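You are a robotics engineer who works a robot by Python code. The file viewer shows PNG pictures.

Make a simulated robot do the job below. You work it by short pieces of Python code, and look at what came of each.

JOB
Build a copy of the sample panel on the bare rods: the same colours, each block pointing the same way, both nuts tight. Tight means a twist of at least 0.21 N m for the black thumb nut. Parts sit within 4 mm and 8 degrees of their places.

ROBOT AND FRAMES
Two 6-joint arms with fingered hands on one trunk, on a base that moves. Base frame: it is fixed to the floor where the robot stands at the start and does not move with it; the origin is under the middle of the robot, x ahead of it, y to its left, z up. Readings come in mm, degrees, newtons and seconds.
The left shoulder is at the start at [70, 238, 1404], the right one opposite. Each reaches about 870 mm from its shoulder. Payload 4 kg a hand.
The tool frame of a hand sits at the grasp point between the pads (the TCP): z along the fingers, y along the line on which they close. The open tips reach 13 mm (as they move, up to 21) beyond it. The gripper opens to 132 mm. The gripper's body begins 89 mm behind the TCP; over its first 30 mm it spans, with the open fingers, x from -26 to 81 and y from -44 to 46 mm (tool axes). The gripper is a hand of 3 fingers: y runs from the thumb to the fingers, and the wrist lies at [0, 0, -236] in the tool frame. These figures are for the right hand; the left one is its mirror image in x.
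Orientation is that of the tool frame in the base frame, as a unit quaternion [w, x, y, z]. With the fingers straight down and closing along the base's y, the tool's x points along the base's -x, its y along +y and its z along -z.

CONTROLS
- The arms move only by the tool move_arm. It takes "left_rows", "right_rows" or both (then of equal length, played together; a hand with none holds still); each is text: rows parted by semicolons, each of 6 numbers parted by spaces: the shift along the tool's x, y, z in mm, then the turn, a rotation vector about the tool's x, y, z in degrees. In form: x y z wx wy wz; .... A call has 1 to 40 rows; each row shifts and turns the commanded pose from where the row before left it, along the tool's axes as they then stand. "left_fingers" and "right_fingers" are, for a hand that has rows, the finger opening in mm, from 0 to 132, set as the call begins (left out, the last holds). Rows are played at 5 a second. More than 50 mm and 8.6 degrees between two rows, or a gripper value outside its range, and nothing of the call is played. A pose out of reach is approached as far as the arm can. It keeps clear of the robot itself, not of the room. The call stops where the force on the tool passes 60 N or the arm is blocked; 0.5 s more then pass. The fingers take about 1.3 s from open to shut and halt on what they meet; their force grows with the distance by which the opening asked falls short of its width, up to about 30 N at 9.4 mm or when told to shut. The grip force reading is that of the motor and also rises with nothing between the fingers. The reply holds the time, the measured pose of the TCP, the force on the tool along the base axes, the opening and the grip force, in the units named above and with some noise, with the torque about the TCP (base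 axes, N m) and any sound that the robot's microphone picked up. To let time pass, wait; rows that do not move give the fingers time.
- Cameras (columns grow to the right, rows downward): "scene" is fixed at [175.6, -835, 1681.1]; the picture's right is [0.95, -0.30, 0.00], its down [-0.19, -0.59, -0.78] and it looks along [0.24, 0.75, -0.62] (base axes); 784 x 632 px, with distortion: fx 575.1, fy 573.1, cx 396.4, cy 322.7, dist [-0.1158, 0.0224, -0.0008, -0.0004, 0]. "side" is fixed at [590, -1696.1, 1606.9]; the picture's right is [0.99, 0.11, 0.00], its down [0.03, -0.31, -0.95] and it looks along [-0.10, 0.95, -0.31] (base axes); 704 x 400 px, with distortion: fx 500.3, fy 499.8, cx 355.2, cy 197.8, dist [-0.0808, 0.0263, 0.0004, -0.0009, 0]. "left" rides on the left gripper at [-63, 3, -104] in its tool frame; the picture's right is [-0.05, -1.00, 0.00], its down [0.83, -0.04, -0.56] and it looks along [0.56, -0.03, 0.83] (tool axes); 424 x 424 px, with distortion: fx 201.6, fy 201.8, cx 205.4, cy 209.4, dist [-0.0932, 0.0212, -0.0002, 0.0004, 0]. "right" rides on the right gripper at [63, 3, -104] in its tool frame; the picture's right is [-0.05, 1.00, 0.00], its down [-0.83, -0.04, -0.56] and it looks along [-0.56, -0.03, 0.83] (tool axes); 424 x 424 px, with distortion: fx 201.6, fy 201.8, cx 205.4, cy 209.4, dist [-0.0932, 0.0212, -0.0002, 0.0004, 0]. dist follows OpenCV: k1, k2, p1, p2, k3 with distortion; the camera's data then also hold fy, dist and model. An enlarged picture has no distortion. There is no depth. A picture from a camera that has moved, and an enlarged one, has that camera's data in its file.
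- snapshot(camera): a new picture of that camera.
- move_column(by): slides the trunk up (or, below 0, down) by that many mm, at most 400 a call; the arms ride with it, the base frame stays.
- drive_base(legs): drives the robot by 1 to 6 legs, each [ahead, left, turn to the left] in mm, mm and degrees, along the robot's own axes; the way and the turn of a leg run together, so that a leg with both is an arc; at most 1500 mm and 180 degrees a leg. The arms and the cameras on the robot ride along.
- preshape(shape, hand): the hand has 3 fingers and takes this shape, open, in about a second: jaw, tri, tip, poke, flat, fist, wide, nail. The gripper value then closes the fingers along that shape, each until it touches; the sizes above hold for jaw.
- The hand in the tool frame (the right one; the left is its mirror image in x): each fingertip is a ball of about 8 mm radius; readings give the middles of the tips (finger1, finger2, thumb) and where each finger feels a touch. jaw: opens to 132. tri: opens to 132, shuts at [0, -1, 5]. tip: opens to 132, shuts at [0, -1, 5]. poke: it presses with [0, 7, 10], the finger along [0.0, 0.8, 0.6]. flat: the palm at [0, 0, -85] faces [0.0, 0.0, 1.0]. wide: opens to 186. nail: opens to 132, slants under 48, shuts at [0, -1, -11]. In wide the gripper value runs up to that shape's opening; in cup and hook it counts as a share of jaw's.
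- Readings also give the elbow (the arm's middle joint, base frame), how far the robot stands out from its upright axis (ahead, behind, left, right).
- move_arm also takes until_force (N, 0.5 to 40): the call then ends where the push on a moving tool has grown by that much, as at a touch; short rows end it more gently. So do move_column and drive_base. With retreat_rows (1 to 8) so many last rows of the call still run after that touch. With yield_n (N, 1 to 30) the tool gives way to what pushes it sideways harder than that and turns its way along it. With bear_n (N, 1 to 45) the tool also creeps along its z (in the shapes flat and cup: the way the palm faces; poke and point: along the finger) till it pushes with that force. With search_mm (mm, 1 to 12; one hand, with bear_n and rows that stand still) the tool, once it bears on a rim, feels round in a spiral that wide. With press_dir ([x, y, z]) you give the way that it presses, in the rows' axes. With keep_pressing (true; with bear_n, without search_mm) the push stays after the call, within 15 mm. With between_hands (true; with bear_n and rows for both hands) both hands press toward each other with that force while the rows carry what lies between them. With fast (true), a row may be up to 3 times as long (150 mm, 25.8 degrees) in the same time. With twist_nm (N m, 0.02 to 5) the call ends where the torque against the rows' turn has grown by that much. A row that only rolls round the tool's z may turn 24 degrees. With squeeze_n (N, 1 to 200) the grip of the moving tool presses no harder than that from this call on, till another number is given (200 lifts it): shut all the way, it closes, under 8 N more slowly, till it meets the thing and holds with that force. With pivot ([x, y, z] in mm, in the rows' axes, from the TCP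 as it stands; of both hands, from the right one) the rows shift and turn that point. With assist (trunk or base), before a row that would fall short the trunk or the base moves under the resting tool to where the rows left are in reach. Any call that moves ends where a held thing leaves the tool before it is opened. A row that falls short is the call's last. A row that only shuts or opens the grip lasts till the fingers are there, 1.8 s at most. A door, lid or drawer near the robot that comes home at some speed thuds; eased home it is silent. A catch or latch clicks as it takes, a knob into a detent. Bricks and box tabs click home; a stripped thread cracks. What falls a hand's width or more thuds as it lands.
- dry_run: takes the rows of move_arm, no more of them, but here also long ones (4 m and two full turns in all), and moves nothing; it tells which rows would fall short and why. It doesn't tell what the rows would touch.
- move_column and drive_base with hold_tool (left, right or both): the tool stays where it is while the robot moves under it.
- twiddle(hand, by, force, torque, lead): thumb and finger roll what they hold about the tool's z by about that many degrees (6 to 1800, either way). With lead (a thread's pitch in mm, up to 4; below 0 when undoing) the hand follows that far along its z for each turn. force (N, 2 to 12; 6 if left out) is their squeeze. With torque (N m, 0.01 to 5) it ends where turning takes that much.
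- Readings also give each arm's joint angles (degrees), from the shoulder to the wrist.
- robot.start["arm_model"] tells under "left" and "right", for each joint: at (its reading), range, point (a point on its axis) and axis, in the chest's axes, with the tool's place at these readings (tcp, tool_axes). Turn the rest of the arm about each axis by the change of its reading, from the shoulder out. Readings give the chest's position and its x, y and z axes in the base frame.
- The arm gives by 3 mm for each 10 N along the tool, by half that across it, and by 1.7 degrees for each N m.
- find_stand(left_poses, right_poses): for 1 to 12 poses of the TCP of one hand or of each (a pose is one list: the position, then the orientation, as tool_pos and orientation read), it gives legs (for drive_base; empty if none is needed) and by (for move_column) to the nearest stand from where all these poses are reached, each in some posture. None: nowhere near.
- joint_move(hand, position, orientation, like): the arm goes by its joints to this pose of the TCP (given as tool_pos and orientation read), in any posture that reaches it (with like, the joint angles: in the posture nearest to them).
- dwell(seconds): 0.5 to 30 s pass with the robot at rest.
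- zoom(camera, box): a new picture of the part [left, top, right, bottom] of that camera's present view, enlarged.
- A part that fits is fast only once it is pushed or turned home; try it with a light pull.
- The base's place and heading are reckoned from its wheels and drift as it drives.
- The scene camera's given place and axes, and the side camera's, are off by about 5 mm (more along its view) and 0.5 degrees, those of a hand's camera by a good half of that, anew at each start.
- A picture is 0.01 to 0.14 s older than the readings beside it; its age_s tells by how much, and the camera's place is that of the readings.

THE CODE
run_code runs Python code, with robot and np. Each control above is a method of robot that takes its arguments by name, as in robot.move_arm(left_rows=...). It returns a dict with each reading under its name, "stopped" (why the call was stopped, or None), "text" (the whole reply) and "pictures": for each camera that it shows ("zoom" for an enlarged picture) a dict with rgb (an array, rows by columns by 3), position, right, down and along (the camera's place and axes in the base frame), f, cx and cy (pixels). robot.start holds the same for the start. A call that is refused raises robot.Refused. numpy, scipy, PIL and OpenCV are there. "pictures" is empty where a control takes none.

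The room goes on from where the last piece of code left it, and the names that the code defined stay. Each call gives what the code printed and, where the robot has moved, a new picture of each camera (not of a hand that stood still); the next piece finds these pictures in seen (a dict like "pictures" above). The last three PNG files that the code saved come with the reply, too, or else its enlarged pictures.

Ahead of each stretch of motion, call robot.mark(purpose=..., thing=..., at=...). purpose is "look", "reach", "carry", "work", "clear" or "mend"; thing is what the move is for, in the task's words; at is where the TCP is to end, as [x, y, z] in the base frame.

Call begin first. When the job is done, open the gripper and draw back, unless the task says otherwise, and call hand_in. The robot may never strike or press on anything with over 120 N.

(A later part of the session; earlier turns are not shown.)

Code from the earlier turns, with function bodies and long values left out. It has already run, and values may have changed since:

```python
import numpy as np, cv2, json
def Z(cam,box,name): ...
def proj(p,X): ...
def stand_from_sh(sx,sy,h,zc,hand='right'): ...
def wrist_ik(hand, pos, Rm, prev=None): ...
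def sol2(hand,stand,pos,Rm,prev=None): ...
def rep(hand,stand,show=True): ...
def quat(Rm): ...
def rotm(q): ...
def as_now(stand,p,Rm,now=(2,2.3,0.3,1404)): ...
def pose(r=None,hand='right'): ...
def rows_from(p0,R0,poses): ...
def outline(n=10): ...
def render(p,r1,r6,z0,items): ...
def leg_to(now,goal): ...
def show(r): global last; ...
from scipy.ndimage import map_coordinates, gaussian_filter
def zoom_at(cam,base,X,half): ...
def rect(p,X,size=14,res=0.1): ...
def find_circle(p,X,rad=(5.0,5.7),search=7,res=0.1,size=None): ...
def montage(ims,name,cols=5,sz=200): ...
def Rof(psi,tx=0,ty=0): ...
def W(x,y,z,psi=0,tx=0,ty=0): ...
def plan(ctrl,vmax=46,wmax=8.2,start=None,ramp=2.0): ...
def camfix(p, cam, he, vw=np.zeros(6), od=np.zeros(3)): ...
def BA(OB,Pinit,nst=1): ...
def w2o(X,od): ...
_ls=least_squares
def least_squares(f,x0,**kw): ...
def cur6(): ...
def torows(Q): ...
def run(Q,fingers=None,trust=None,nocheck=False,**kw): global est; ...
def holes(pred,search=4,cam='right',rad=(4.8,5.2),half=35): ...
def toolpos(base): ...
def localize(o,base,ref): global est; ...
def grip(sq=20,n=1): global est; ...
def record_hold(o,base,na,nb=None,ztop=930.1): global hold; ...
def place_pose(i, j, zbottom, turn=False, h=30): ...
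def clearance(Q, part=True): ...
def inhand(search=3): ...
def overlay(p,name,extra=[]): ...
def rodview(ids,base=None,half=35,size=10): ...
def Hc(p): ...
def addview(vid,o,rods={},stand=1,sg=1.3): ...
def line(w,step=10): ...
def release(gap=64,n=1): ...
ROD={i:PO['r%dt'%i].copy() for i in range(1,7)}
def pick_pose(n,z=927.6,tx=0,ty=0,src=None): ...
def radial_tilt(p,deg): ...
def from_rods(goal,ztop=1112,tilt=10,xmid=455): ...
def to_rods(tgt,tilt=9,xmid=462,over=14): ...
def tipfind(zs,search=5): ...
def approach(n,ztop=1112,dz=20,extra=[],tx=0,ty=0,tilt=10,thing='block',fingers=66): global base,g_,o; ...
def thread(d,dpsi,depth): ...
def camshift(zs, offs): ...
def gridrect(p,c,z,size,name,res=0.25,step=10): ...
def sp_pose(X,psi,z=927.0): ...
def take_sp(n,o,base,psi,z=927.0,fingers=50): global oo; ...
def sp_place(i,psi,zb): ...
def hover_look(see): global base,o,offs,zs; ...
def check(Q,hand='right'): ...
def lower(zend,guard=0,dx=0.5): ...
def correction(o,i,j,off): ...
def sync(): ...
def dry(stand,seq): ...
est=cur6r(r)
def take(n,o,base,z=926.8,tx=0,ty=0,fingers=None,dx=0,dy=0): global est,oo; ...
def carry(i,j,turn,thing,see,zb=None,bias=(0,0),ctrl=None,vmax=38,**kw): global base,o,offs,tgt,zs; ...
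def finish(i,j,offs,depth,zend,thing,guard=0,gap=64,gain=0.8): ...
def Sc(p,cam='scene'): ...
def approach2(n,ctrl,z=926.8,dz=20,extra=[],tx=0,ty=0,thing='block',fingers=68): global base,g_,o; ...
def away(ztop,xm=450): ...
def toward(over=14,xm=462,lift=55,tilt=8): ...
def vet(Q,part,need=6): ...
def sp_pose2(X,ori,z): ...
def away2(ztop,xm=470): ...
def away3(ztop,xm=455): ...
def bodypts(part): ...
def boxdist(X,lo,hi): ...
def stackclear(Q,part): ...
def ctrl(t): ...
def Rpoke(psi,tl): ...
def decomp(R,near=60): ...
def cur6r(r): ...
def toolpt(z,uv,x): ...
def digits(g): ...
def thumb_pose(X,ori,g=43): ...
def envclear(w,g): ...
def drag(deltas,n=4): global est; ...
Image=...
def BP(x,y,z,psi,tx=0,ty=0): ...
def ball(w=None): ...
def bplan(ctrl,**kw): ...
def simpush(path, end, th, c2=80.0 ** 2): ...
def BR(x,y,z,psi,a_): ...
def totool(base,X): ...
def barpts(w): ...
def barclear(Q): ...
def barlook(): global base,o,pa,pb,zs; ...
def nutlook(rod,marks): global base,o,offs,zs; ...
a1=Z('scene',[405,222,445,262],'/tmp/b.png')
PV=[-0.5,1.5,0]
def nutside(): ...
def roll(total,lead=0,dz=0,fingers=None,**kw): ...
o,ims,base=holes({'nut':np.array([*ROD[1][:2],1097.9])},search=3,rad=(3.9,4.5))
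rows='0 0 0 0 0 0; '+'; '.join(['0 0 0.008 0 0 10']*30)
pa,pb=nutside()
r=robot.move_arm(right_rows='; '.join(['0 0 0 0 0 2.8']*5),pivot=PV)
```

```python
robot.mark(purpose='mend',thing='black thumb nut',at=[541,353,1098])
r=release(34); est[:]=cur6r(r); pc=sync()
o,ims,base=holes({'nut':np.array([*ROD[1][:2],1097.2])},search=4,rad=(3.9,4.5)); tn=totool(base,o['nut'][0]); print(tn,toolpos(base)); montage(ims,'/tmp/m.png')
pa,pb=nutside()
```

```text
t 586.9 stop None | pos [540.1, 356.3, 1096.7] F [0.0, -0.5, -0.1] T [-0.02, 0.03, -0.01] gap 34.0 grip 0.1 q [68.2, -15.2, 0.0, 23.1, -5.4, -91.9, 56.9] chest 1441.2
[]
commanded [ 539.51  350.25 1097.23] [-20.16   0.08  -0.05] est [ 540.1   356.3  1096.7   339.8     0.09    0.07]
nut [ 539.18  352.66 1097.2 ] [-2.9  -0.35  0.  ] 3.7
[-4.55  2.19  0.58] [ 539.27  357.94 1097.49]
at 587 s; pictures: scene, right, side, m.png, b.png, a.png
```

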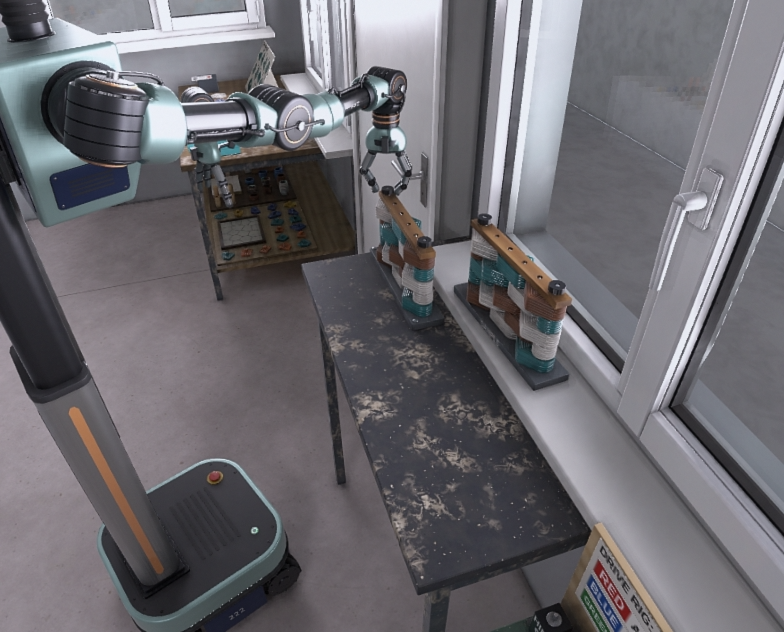

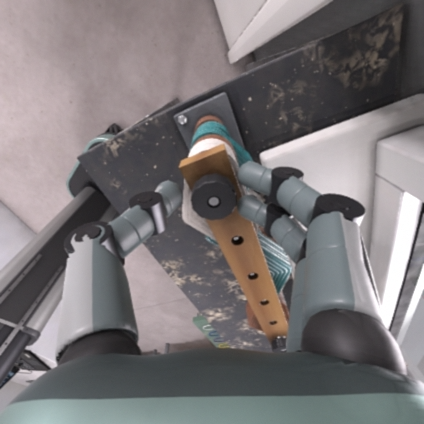

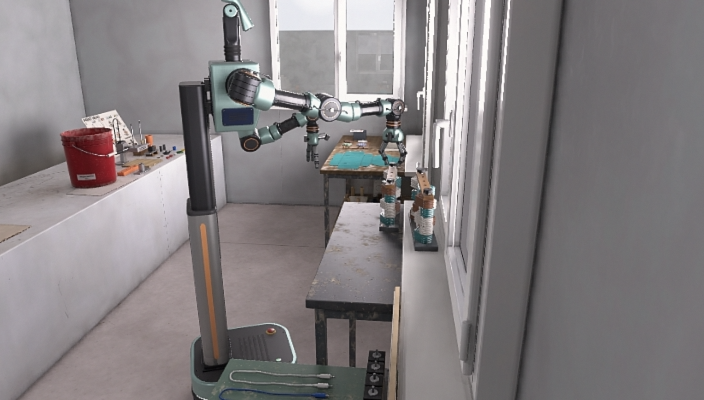

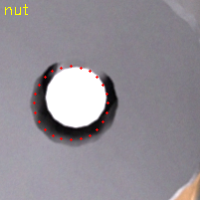

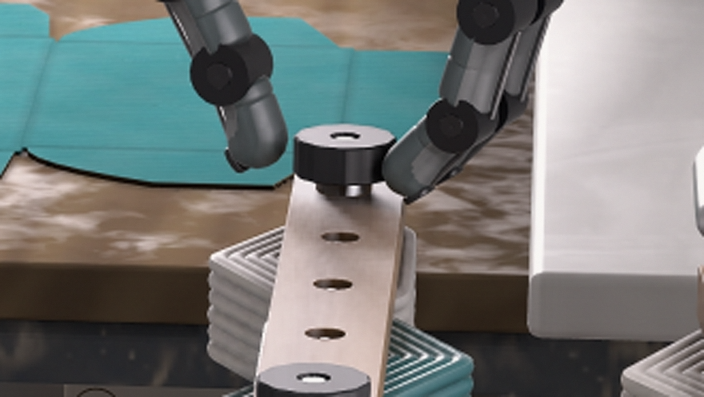

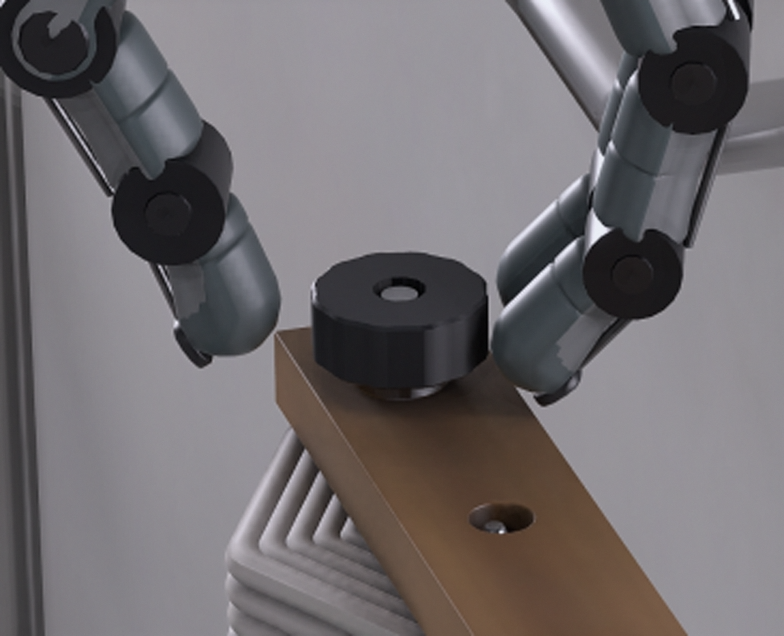

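```python
w=est.copy(); w[:3]+=Rof(*est[3:])@[-4.7,0.8,0]; w[2]+=2
r=run(np.array([est+(w-est)*0.6,w]),trust=0.5)
o,ims,base=holes({'nut':np.array([*ROD[1][:2],1097.2])},search=4,rad=(4.1,4.4)); tn=totool(base,o['nut'][0]); print(tn,toolpos(base)); montage(ims,'/tmp/m.png')
c=Z('right',[160,140,265,245],'/tmp/c.png'); b=Z('side',[381,155,405,179],'/tmp/b.png')
```

```text
t 588.2 stop None | pos [539.0, 346.2, 1098.8] F [0.2, -0.6, -0.7] T [-0.01, -0.01, 0.0] gap 33.3 grip 0.1 q [63.4, -14.7, 0.0, 32.7, -6.4, -96.6, 55.4] chest 1441.2
    off [-0.23 -5.41  0.11  0.11  0.08  0.02]
nut [ 540.38  352.41 1097.2 ] [-1.7 -0.6  0. ] 3.9
[ 6.32 -0.52  2.32] [ 539.14  346.43 1099.33]
at 588 s; pictures: scene, right, side, m.png, c.png, b.png
```

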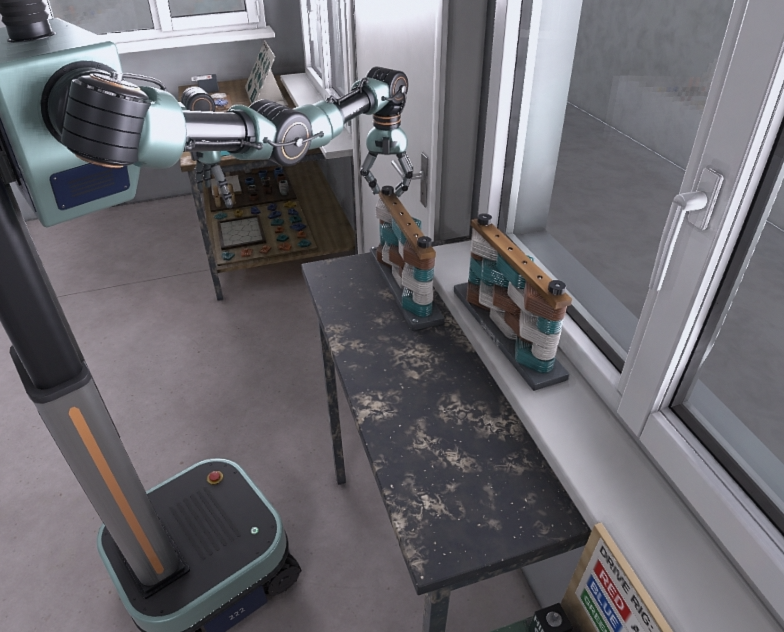

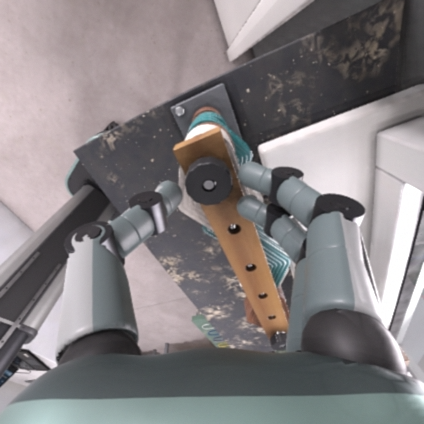

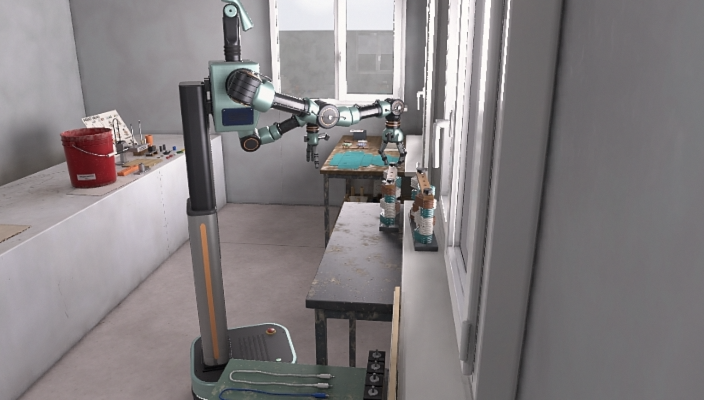

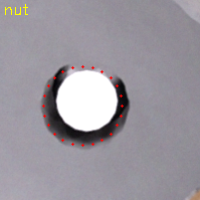

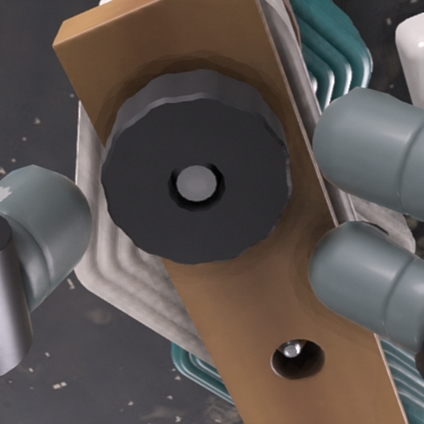

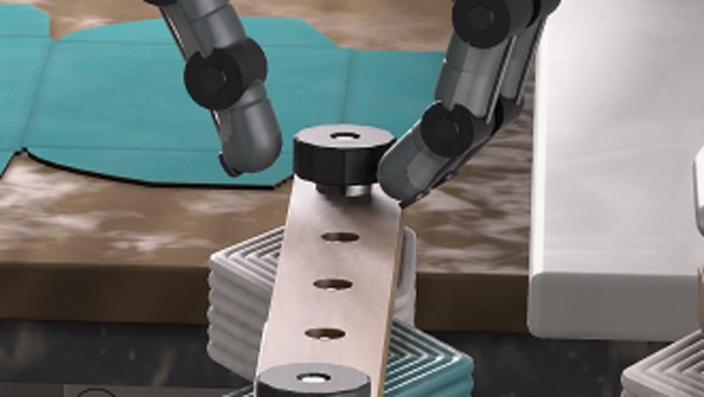

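```python
print(sync()); est[:3]=[539,346.2,1098.8]
w=est.copy(); w[:3]+=Rof(*est[3:])@[5.0,-1.5,0]
r=run(np.array([est+(w-est)*t for t in (0.35,0.75,1)]),trust=0)
o,ims,base=holes({'nut':np.array([*ROD[1][:2],1097.2])},search=4,rad=(4.1,4.4)); tn=totool(base,o['nut'][0]); print(tn,toolpos(base)); print(sync())
c=Z('right',[160,140,265,245],'/tmp/c.png'); b=Z('side',[381,155,405,179],'/tmp/b.png')
```

```text
commanded [ 538.43  345.88 1098.83] [-20.15   0.08  -0.05] est [ 539.    346.2  1098.8   -20.04    0.16   -0.03]
[ 538.43  345.88 1098.83]
t 589.2 stop None | pos [539.8, 351.7, 1098.7] F [0.5, 0.2, 0.3] T [0.02, 0.02, 0.0] gap 33.3 grip 0.0 q [65.1, -15.0, 0.0, 29.5, -6.2, -95.1, 56.1] chest 1441.2
    off [ 0.49  0.29 -0.11 -0.06  0.01  0.12]
nut [ 541.28  352.11 1097.2 ] [-0.8 -0.9  0. ] 3.9
[1.27 1.66 2.28] [ 539.21  351.58 1099.43]
commanded [ 539.09  351.21 1099.16] [-20.14   0.08  -0.05] est [ 539.8   351.7  1098.7   -20.2     0.09    0.07]
[ 539.09  351.21 1099.16]
at 589 s; pictures: scene, right, side, c.png, b.png
```

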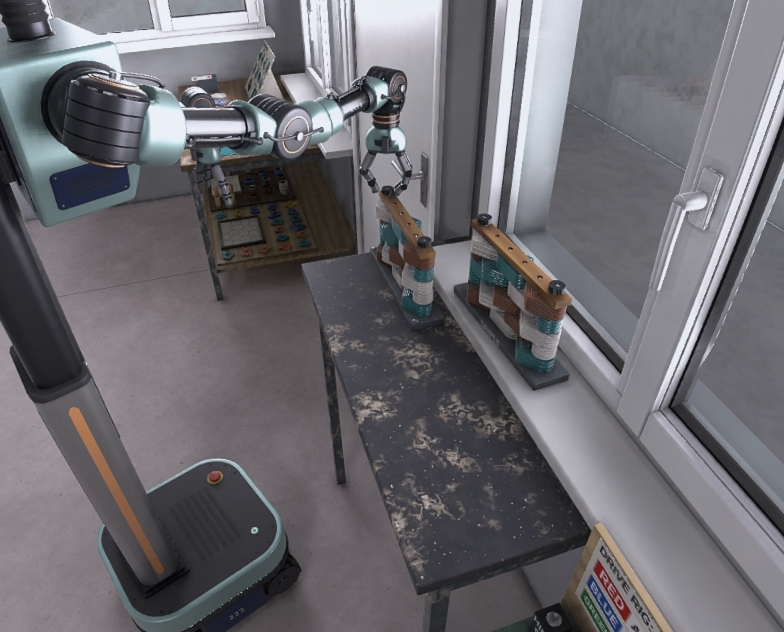

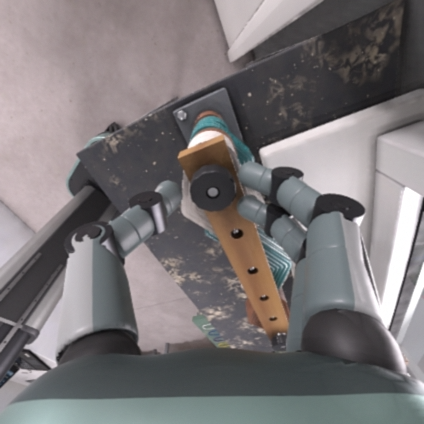

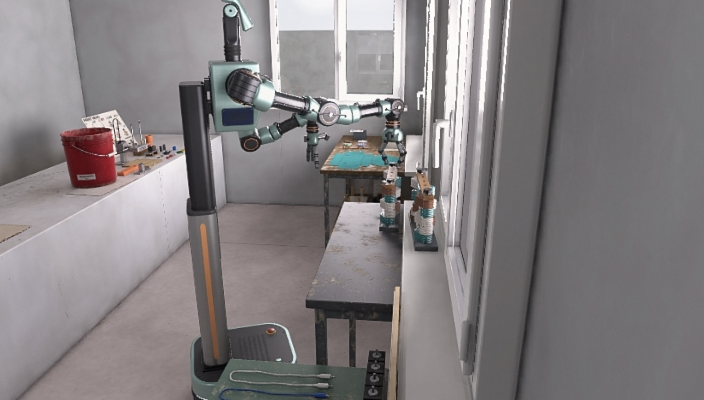

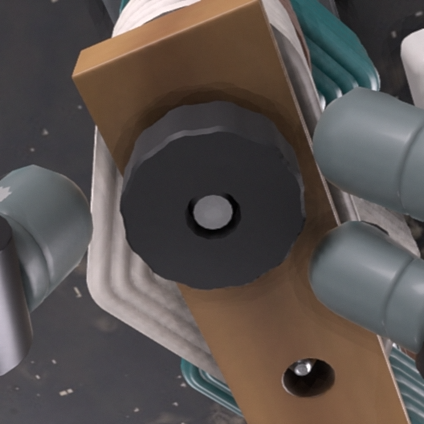

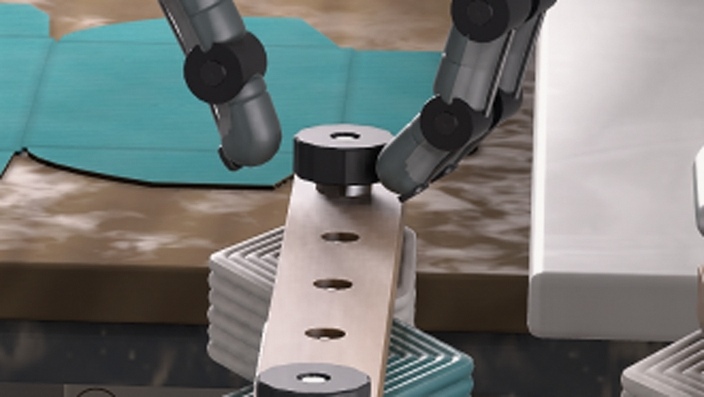

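```python
robot.mark(purpose='work',thing='black thumb nut',at=[540,352,1098])
r=grip(25)
c0=Z('right',[160,140,265,245],'/tmp/a.png')
PV=[0.8,1.5,0]
r=robot.move_arm(right_rows='; '.join(['0 0 0 0 0 3']*6),pivot=PV); show(r); est[:]=cur6r(r)
print([l for l in r['text'].split('\n') if not l.startswith(('left','chest','robot','stands','trunk','right','time'))], r['right_fingertips'])
c=Z('right',[160,140,265,245],'/tmp/c.png')
```

```text
t 590.3 stop None | pos [538.6, 351.6, 1098.0] F [-2.0, -0.3, 0.4] T [0.03, 0.0, 0.01] gap 19.8 grip 17.9 q [65.0, -15.0, 0.0, 29.6, -6.2, -95.2, 56.1] chest 1441.2
    right_touch [[9.9, 15.3, 4.7], [-6.9, 14.0, 5.1], [2.1, -12.0, 3.8]]
[[12.1, 20.2, 4.8], [-12.3, 16.8, 4.7], [-0.4, -18.6, 4.0]]
t 592.0 stop None | pos [539.2, 353.9, 1098.5] F [-1.0, 2.4, -0.7] T [0.03, 0.0, 0.23] gap 18.8 grip 25.1 q [65.8, -15.1, 0.0, 28.0, -6.0, -94.5, 74.0] chest 1440.9
    right_touch [[9.0, 13.9, 4.7], [-7.6, 13.7, 5.2], [0.4, -11.0, 3.3]]
[] [[12.4, 18.2, 4.3], [-12.3, 16.8, 4.7], [0.3, -16.6, 2.9]]
at 592 s; pictures: scene, right, side, a.png, c.png
```

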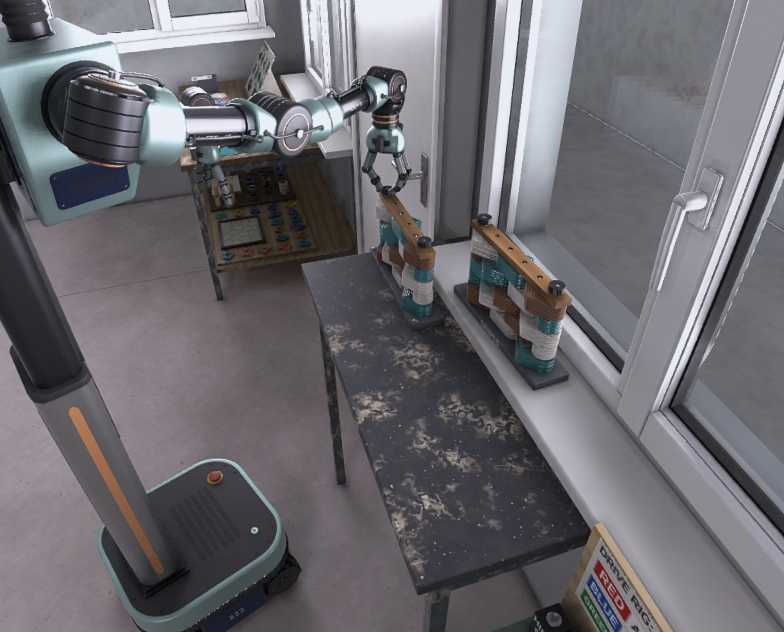

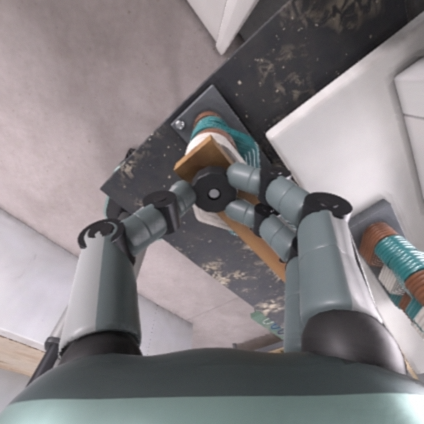

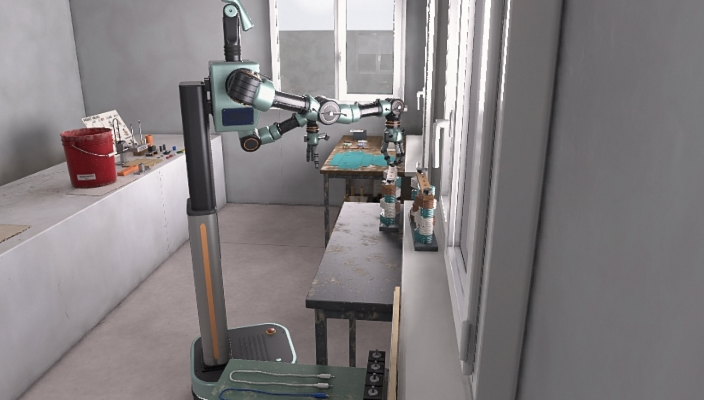

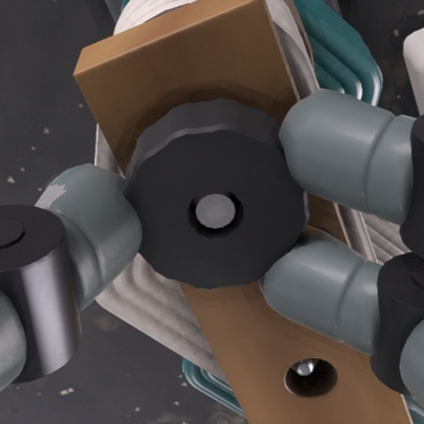

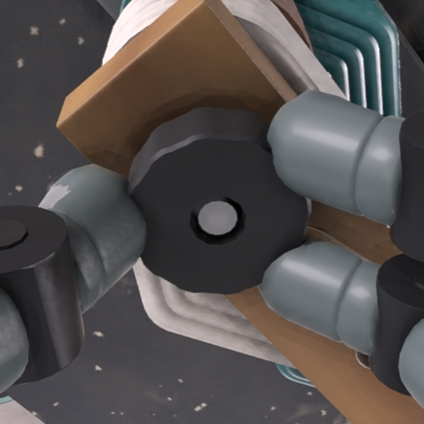

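```python
r=robot.move_arm(right_rows='; '.join(['0 0 0 0 0 3']*6),pivot=PV); show(r); est[:]=cur6r(r)
print([l for l in r['text'].split('\n') if not l.startswith(('left','chest','robot','stands','trunk','right','time'))], r['right_fingertips'])
c=Z('right',[160,140,265,245],'/tmp/c.png')
```

```text
t 593.6 stop None | pos [540.3, 356.5, 1098.3] F [2.2, 5.5, -0.3] T [0.05, 0.04, 0.51] gap 19.3 grip 24.9 q [65.7, -15.2, 0.0, 28.4, -6.2, -94.3, 91.2] chest 1441.1
    right_touch [[7.5, 13.4, 3.8], [-9.8, 14.8, 4.6], [-0.1, -11.0, 4.3]]
[] [[11.8, 15.8, 4.4], [-12.1, 19.0, 5.3], [0.3, -16.6, 2.9]]
at 594 s; pictures: scene, right, side, c.png
```

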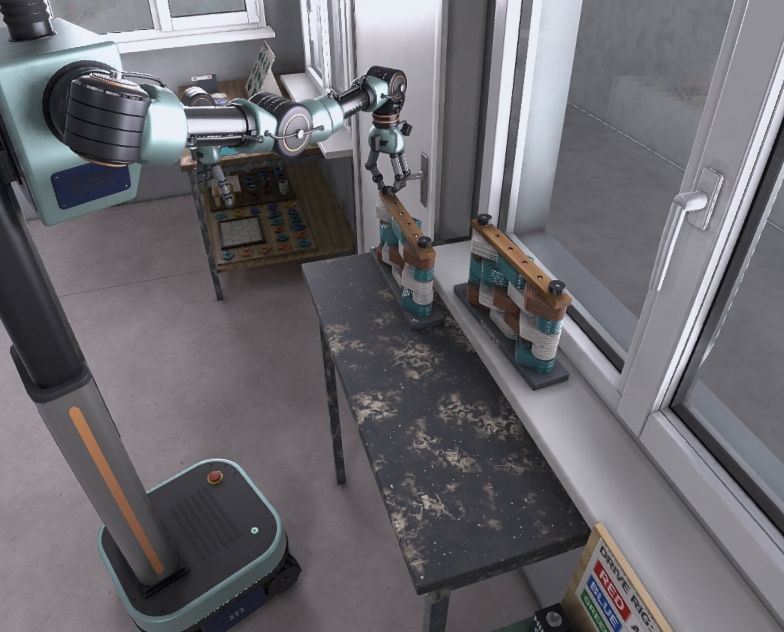

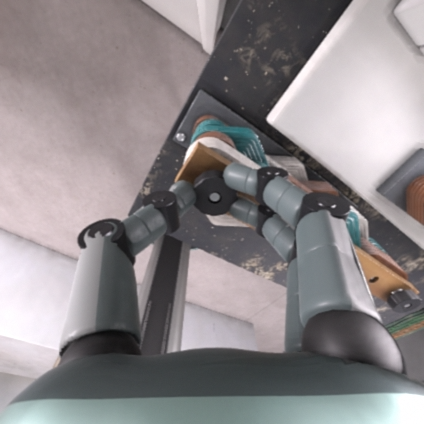

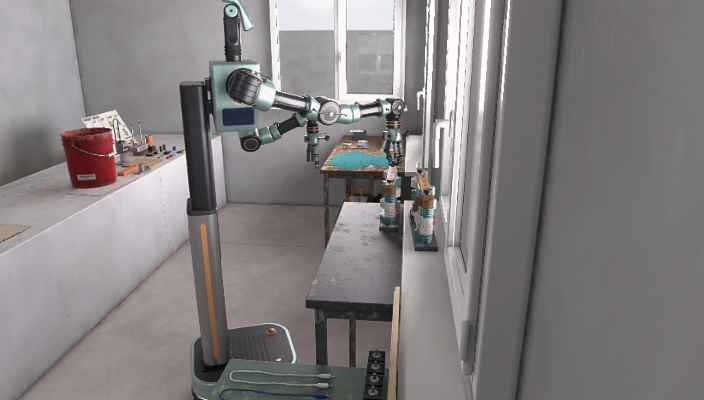

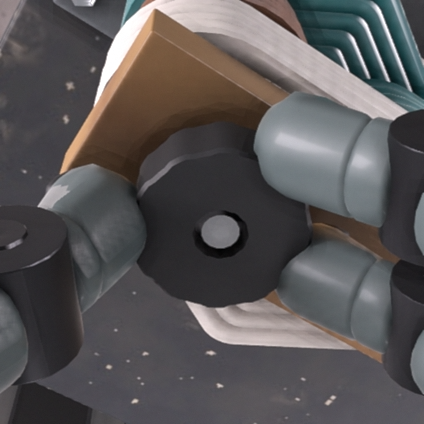

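```python
robot.mark(purpose='clear',thing='black thumb nut',at=[543,350,1120])
r=release(44); est[:]=cur6r(r); pc=sync()
import glob,os
fs=sorted(glob.glob('*_zoom.png'),key=lambda f:int(f.split('_')[0])); print(os.getcwd(),len(fs),fs[-3:])
a=Z('scene',[405,222,445,262],'/tmp/a.png')
now=a['rgb'].astype(np.float32).mean(2)
cand=[]
for f in fs[-140:]:
    im=np.array(Image.open(f).convert('RGB'))
    if im.shape==a['rgb'].shape:
        d=np.abs(im.astype(np.float32).mean(2)-now)[440:620,60:700].mean()
        if d<6: cand.append((f,round(float(d),2)))
print(cand)
```

```text
t 595.1 stop None | pos [539.3, 354.4, 1099.0] F [0.6, 0.0, 0.4] T [0.02, 0.02, -0.04] gap 42.8 grip 0.1 q [66.1, -15.3, 0.0, 27.4, -6.1, -94.0, 91.4] chest 1441.5
[]
commanded [ 538.93  352.17 1098.44] [-56.15   0.1   -0.05] est [ 539.3   354.4  1099.    -54.94    0.18   -0.18]
/workdir/runs/start0 0 []
[]
at 595 s; pictures: scene, right, side, a.png
```

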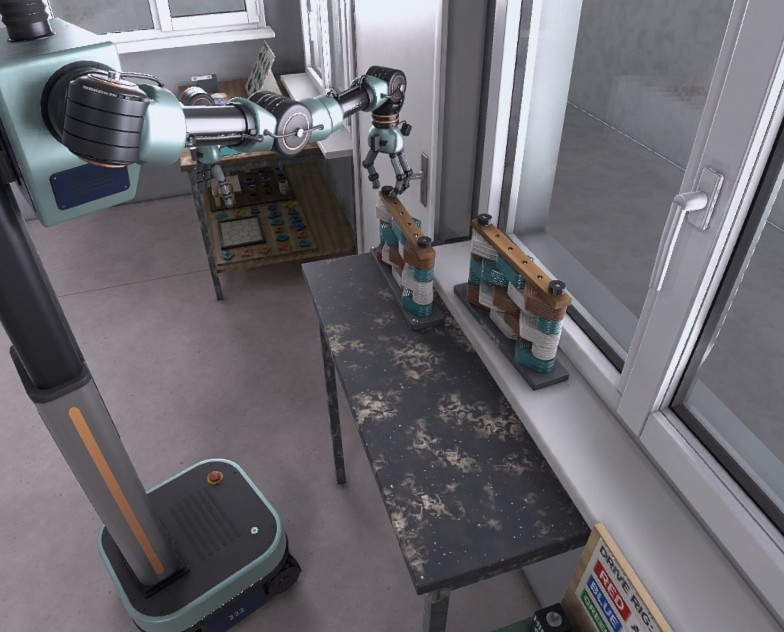

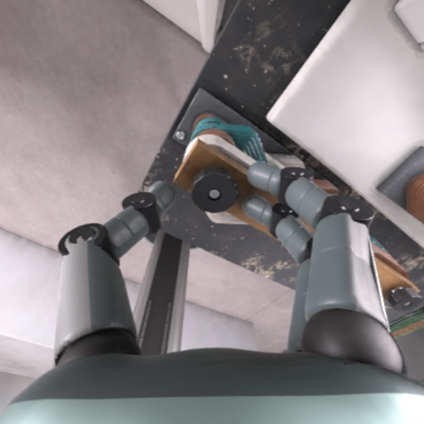

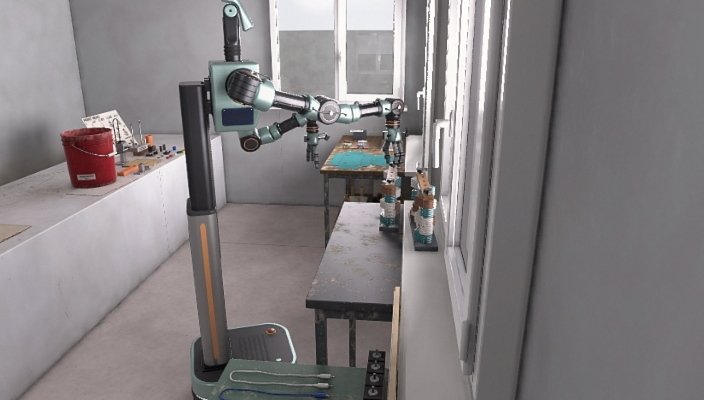

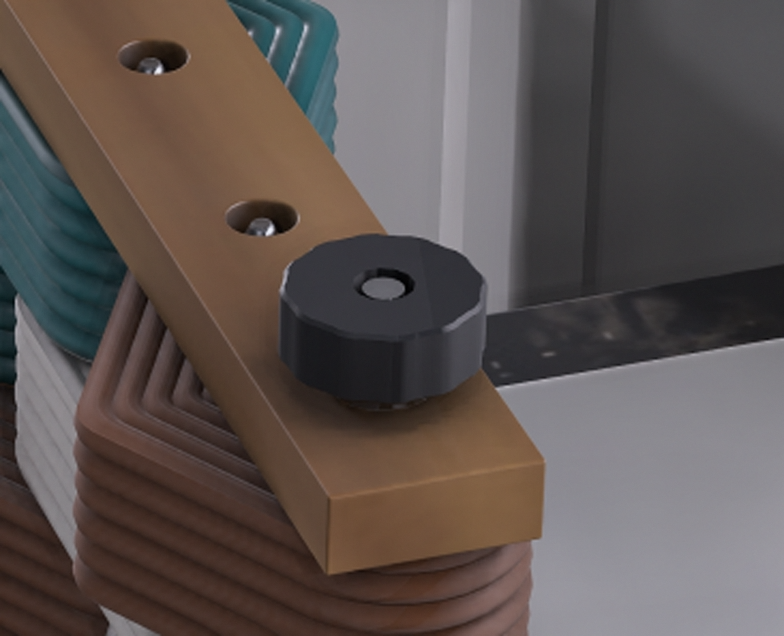

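```python
def shift(A,B,box):
    x0,y0,x1,y1=box; f=lambda I: gaussian_filter(np.log(I.astype(float).mean(2)+10),1.5)
    A=f(A); B=f(B); yy,xx=np.mgrid[y0:y1,x0:x1]; a_=A[y0:y1,x0:x1]; a_=(a_-a_.mean())/a_.std()
    def res(d):
        b_=map_coordinates(B,[yy+d[1],xx+d[0]],order=3,prefilter=False); return ((b_-b_.mean())/b_.std()-a_).ravel()
    return _ls(res,[0.1,0.1],diff_step=1e-2,x_scale=1).x.round(2)
for nm,box in [('bar end lower edge',(315,520,450,590)),('bar end right corner',(520,450,560,550)),('brown block',(70,400,200,600)),('sill (fixed)',(620,340,780,400))]:
    print(nm,shift(a1['rgb'],a['rgb'],box))
a=Z('scene',[360,170,600,400],'/tmp/a.png')
b=Z('side',[370,150,450,260],'/tmp/b.png')
```

```text
bar end lower edge [-0.77 -1.05]
bar end right corner [-0.61 -0.8 ]
brown block [-1.51 -1.26]
sill (fixed) [-0.02  0.02]
at 595 s; pictures: a.png, b.png
```

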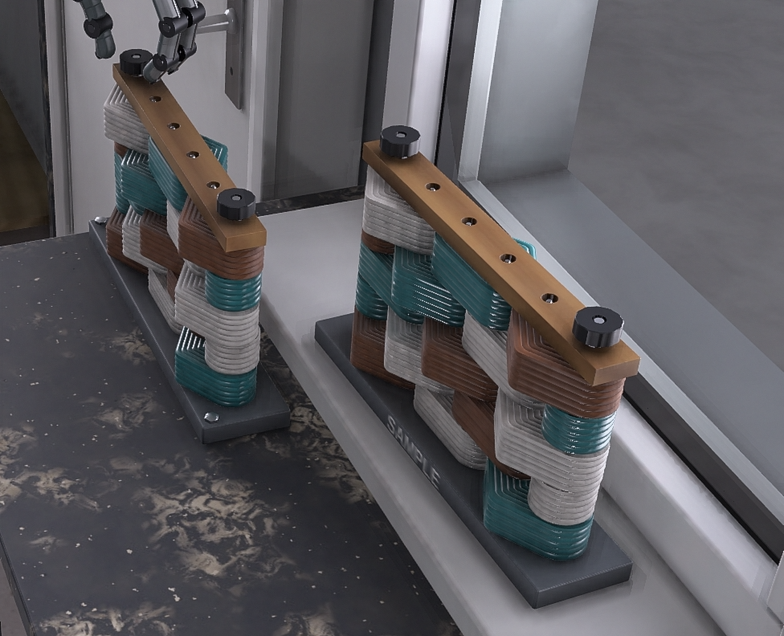

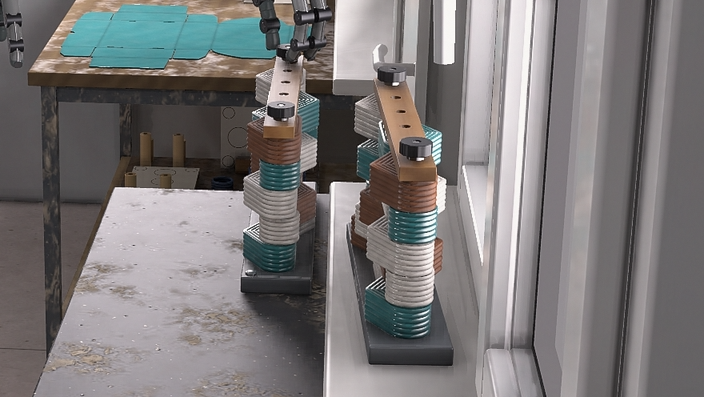

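```python
r=robot.move_column(by=50); show(r); est[2]+=50; est[:2]=pc[:2]+[0.5,0.5]
robot.mark(purpose='reach',thing='black thumb nut',at=[541,104,1099])
Q=plan([W(543,270,1142,-50,0,-1),W(544,150,1121,-40,0,-3),W(541.2,103.8,1120,-35,0,-2),W(541.2,103.8,1113,-35,0,-0.5),W(541.1,103.8,1098.8,-35,0,0)],vmax=30,ramp=2.5)
ck=check(Q)
for q,k in zip(Q,ck): print(q.round(1),k)
def tipclear(Q,gap=43):
    out=[]
    for w in Q:
        R=Rof(*w[3:]); h=gap/2+8; m=1e9
        for t,rad in [((12,h,5),8),((-12,h,5),8),((0,-h-1,4),8),((12,h+2,13),3),((-12,h+2,13),3),((0,-h-3,12),3)]:
            X=w[:3]+R@t
            for n_ in (ROD[1],ROD[6]): m=min(m,np.hypot(max(0,np.linalg.norm(X[:2]-n_[:2])-14),max(0,X[2]-1097.4))-rad)
        out.append(round(m,1))
    return out
print(tipclear(Q))
```

```text
t 596.4 stop None | pos [539.7, 353.7, 1148.7] F [0.3, 0.4, -0.8] T [-0.02, -0.05, -0.01] gap 42.3 grip 0.1 q [65.9, -15.2, 0.0, 27.7, -6.2, -94.0, 91.3] chest 1491.0
[ 539.8  344.6 1148.3  -55.5    0.1   -0.1] (8, 2, 0)
[ 540.4  328.5 1146.8  -54.3    0.1   -0.3] (9, 2, 0)
[ 541.3  304.4 1144.3  -52.5    0.1   -0.6] (11, 2, 0)
[ 542.1  276.4 1141.   -50.3    0.    -1. ] (9, 6, 0)
[ 542.7  248.3 1137.3  -48.1    0.    -1.4] (7, 6, 0)
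[ 543.1  220.3 1133.3  -45.8    0.    -1.8] (5, 6, 0)
[ 543.3  192.3 1129.1  -43.4    0.    -2.1] (4, 6, 0)
[ 543.2  164.4 1125.   -41.     0.    -2.4] (3, 6, 0)
[ 542.7  136.3 1121.5  -38.4    0.    -2.4] (3, 6, 0)
[ 541.7  112.3 1118.6  -35.9    0.    -1.8] (2, 6, 0)
[ 541.2  103.9 1106.9  -35.     0.    -0.4] (3, 6, 0)
[ 541.1  103.8 1098.8  -35.     0.     0. ] (4, 6, 0)
[np.float64(38.2), np.float64(34.9), np.float64(35.5), np.float64(49.0), np.float64(70.7), np.float64(73.0), np.float64(47.2), np.float64(23.9), np.float64(9.9), np.float64(11.7), np.float64(9.3), np.float64(8.7)]
at 596 s; pictures: scene, right, left, side
```

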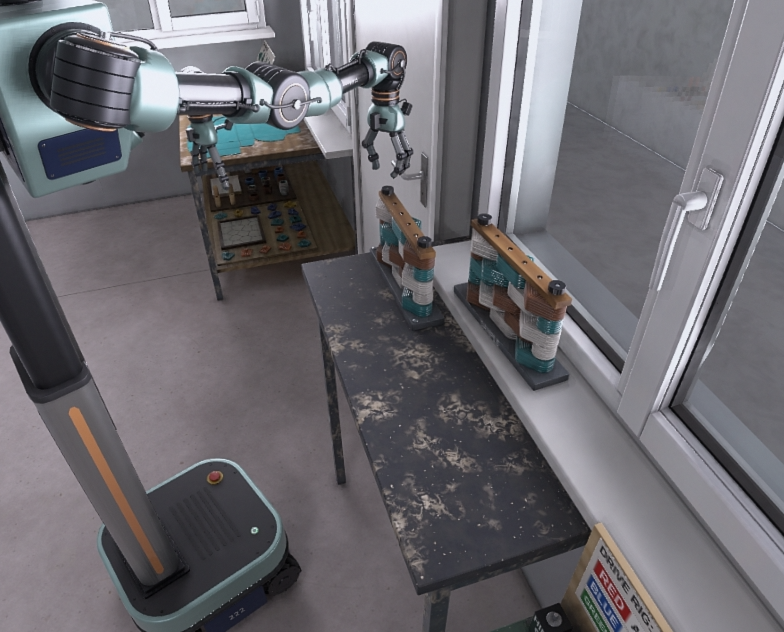

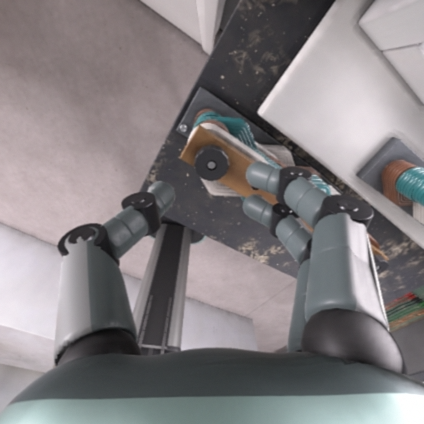

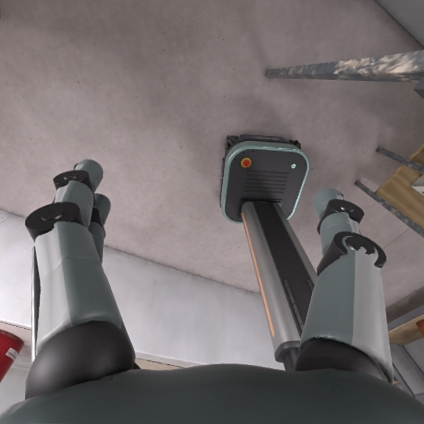

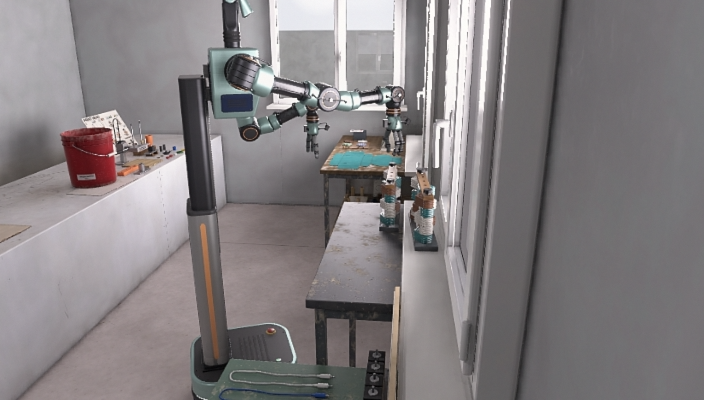

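```python
Qa=np.r_[Q[:9],[W(541.8,116,1118.5,-36.3,0,-1.8),W(541.3,106.5,1114,-35.3,0,-0.8),W(541.2,104,1108,-35,0,0)]]
print(check(Qa)[-4:],tipclear(Qa)[-4:])
r=run(Qa,trust=0.4)
o,ims,base=holes({'nut':np.array([*ROD[6][:2],1097.3])},search=4,rad=(4.1,4.4)); tn=totool(base,o['nut'][0]); print(tn)
w=est.copy(); w[:3]+=0.85*(Rof(*est[3:])@[tn[0]-0.6,tn[1]-1.2,0]); w[2]=1098.8
r=run(np.array([est+(w-est)*0.6,w]),trust=0.4)
o,ims,base=holes({'nut':np.array([*ROD[6][:2],1097.3])},search=4,rad=(4.1,4.4)); tn=totool(base,o['nut'][0]); print(tn)
a0=Z('scene',[405,222,445,262],'/tmp/a.png'); c0=Z('right',[160,140,265,245],'/tmp/c.png')
```

```text
[(3, 6, 0), (2, 6, 0), (2, 6, 0), (2, 6, 0)] [np.float64(9.9), np.float64(10.2), np.float64(10.8), np.float64(9.5)]
t 599.7 stop None | pos [545.5, 105.4, 1106.7] F [0.3, 0.4, 0.0] T [-0.01, 0.0, -0.01] gap 42.3 grip 0.1 q [35.7, 9.6, 0.0, 76.8, 8.6, -112.1, 54.4] chest 1489.8
    off [ 4.3   1.4  -1.3   1.21  0.32 -0.35]
nut [ 540.68  102.84 1097.3 ] [-1.4 -0.2  0. ] 4.25
[-5.39 -1.65 11.59]
t 600.6 stop None | pos [541.6, 102.8, 1099.3] F [-0.4, 0.3, -0.1] T [0.02, -0.02, 0.0] gap 42.3 grip 0.1 q [34.3, 9.8, 0.0, 77.5, 8.9, -111.4, 54.5] chest 1489.8
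    off [ 2.69  0.8   0.5   0.48  0.13 -0.14]
nut [ 540.68  102.64 1097.3 ] [-1.4 -0.4  0. ] 4.2
[-0.33 -0.02  2.63]
at 601 s; pictures: scene, right, side, a.png, c.png
```

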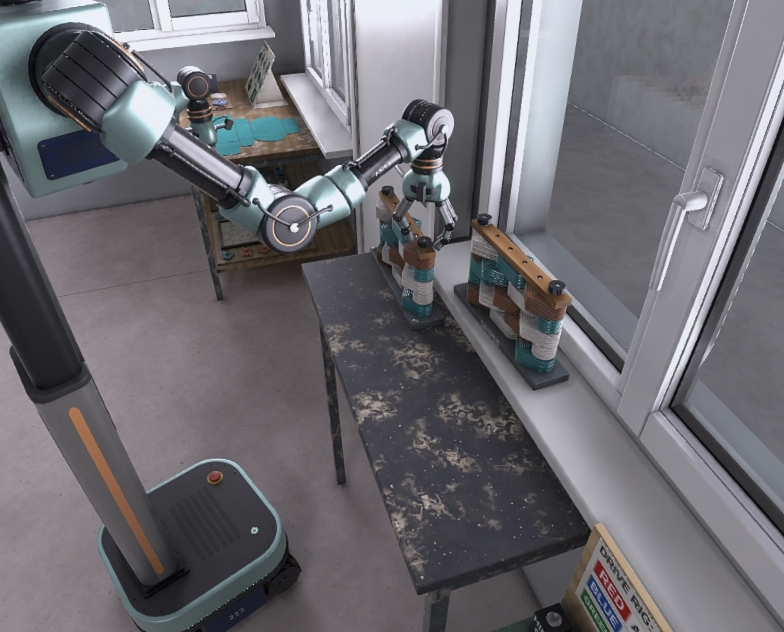

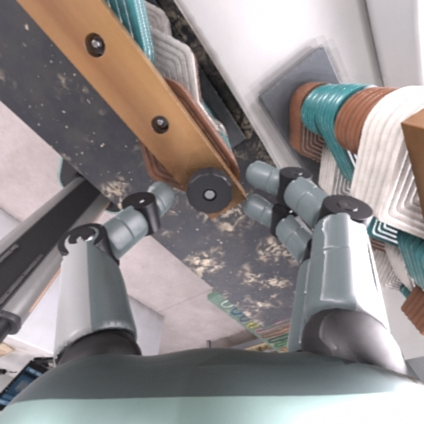

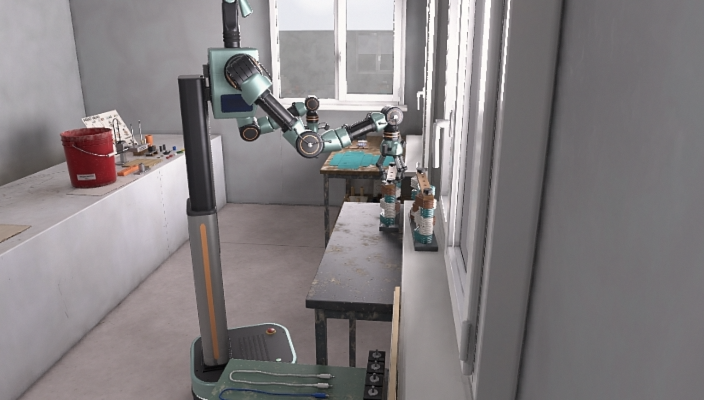

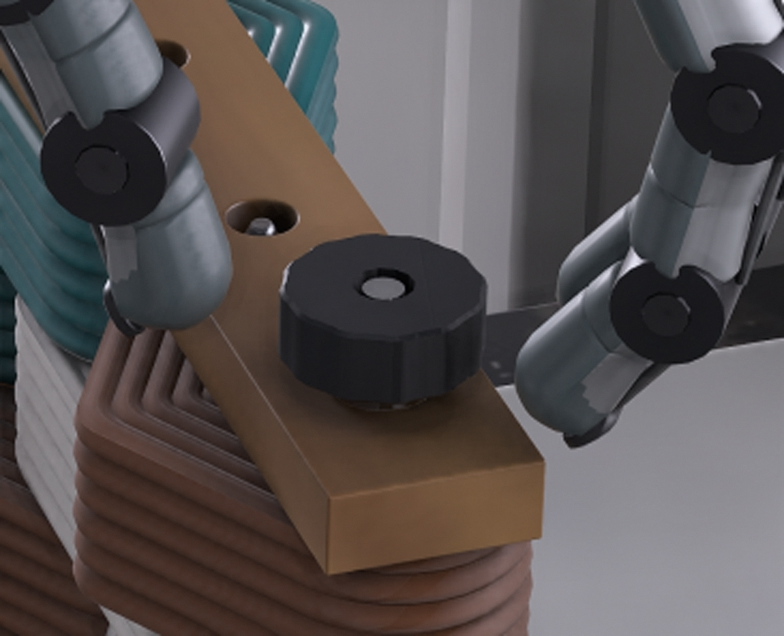

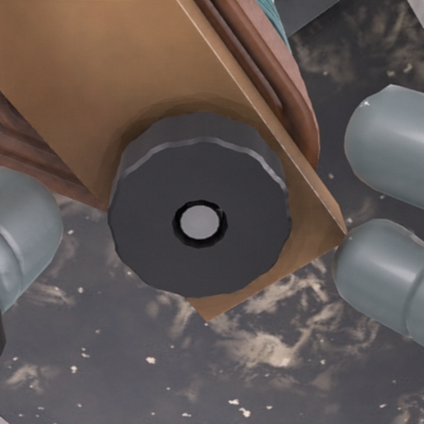

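```python
robot.mark(purpose='work',thing='black thumb nut',at=[541,103,1098])
r=robot.move_arm(right_rows='-0.6 -1 0.5 0 0 0; 0 0 0 0 0 0',right_fingers=0,squeeze_n=25); show(r); T0=r['right_torque'][2]
r=robot.move_arm(right_rows='; '.join(['0 0 0 0 0 2.2']*16),twist_nm=float(np.clip(0.31-T0,0.15,0.45)),pivot=[0,1.2,0]); show(r); est[:]=cur6r(r); print(est)
print([l for l in r['text'].split('\n') if not l.startswith(('left','chest','robot','stands','trunk','right','time'))])
a1=Z('scene',[405,222,445,262],'/tmp/b.png'); c=Z('right',[160,140,265,245],'/tmp/c.png')
```

```text
t 601.4 stop None | pos [539.2, 104.2, 1097.3] F [0.6, 0.9, 1.1] T [0.0, -0.01, -0.03] gap 27.4 grip 0.1 q [33.9, 9.7, 0.0, 78.0, 8.8, -111.5, 54.6] chest 1489.8
t 603.0 stop stopped in row 5 (right hand): the torque grew by the amount asked; the commanded pose is now the measured one | pos [539.6, 102.6, 1098.6] F [-0.6, 0.3, -0.2] T [0.0, -0.01, 0.3] gap 20.5 grip 24.9 q [34.2, 9.6, 0.0, 77.3, 8.6, -111.5, 61.8] chest 1489.8
    right_touch [[8.2, 13.5, 5.1], [-8.4, 11.4, 5.5], [0.7, -12.6, 4.2]]
[ 539.6   102.6  1098.6   -41.23    0.      0.  ]
['stopped in row 5 (right hand): the torque grew by the amount asked; the commanded pose is now the measured one']
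at 603 s; pictures: scene, right, side, b.png, c.png
```

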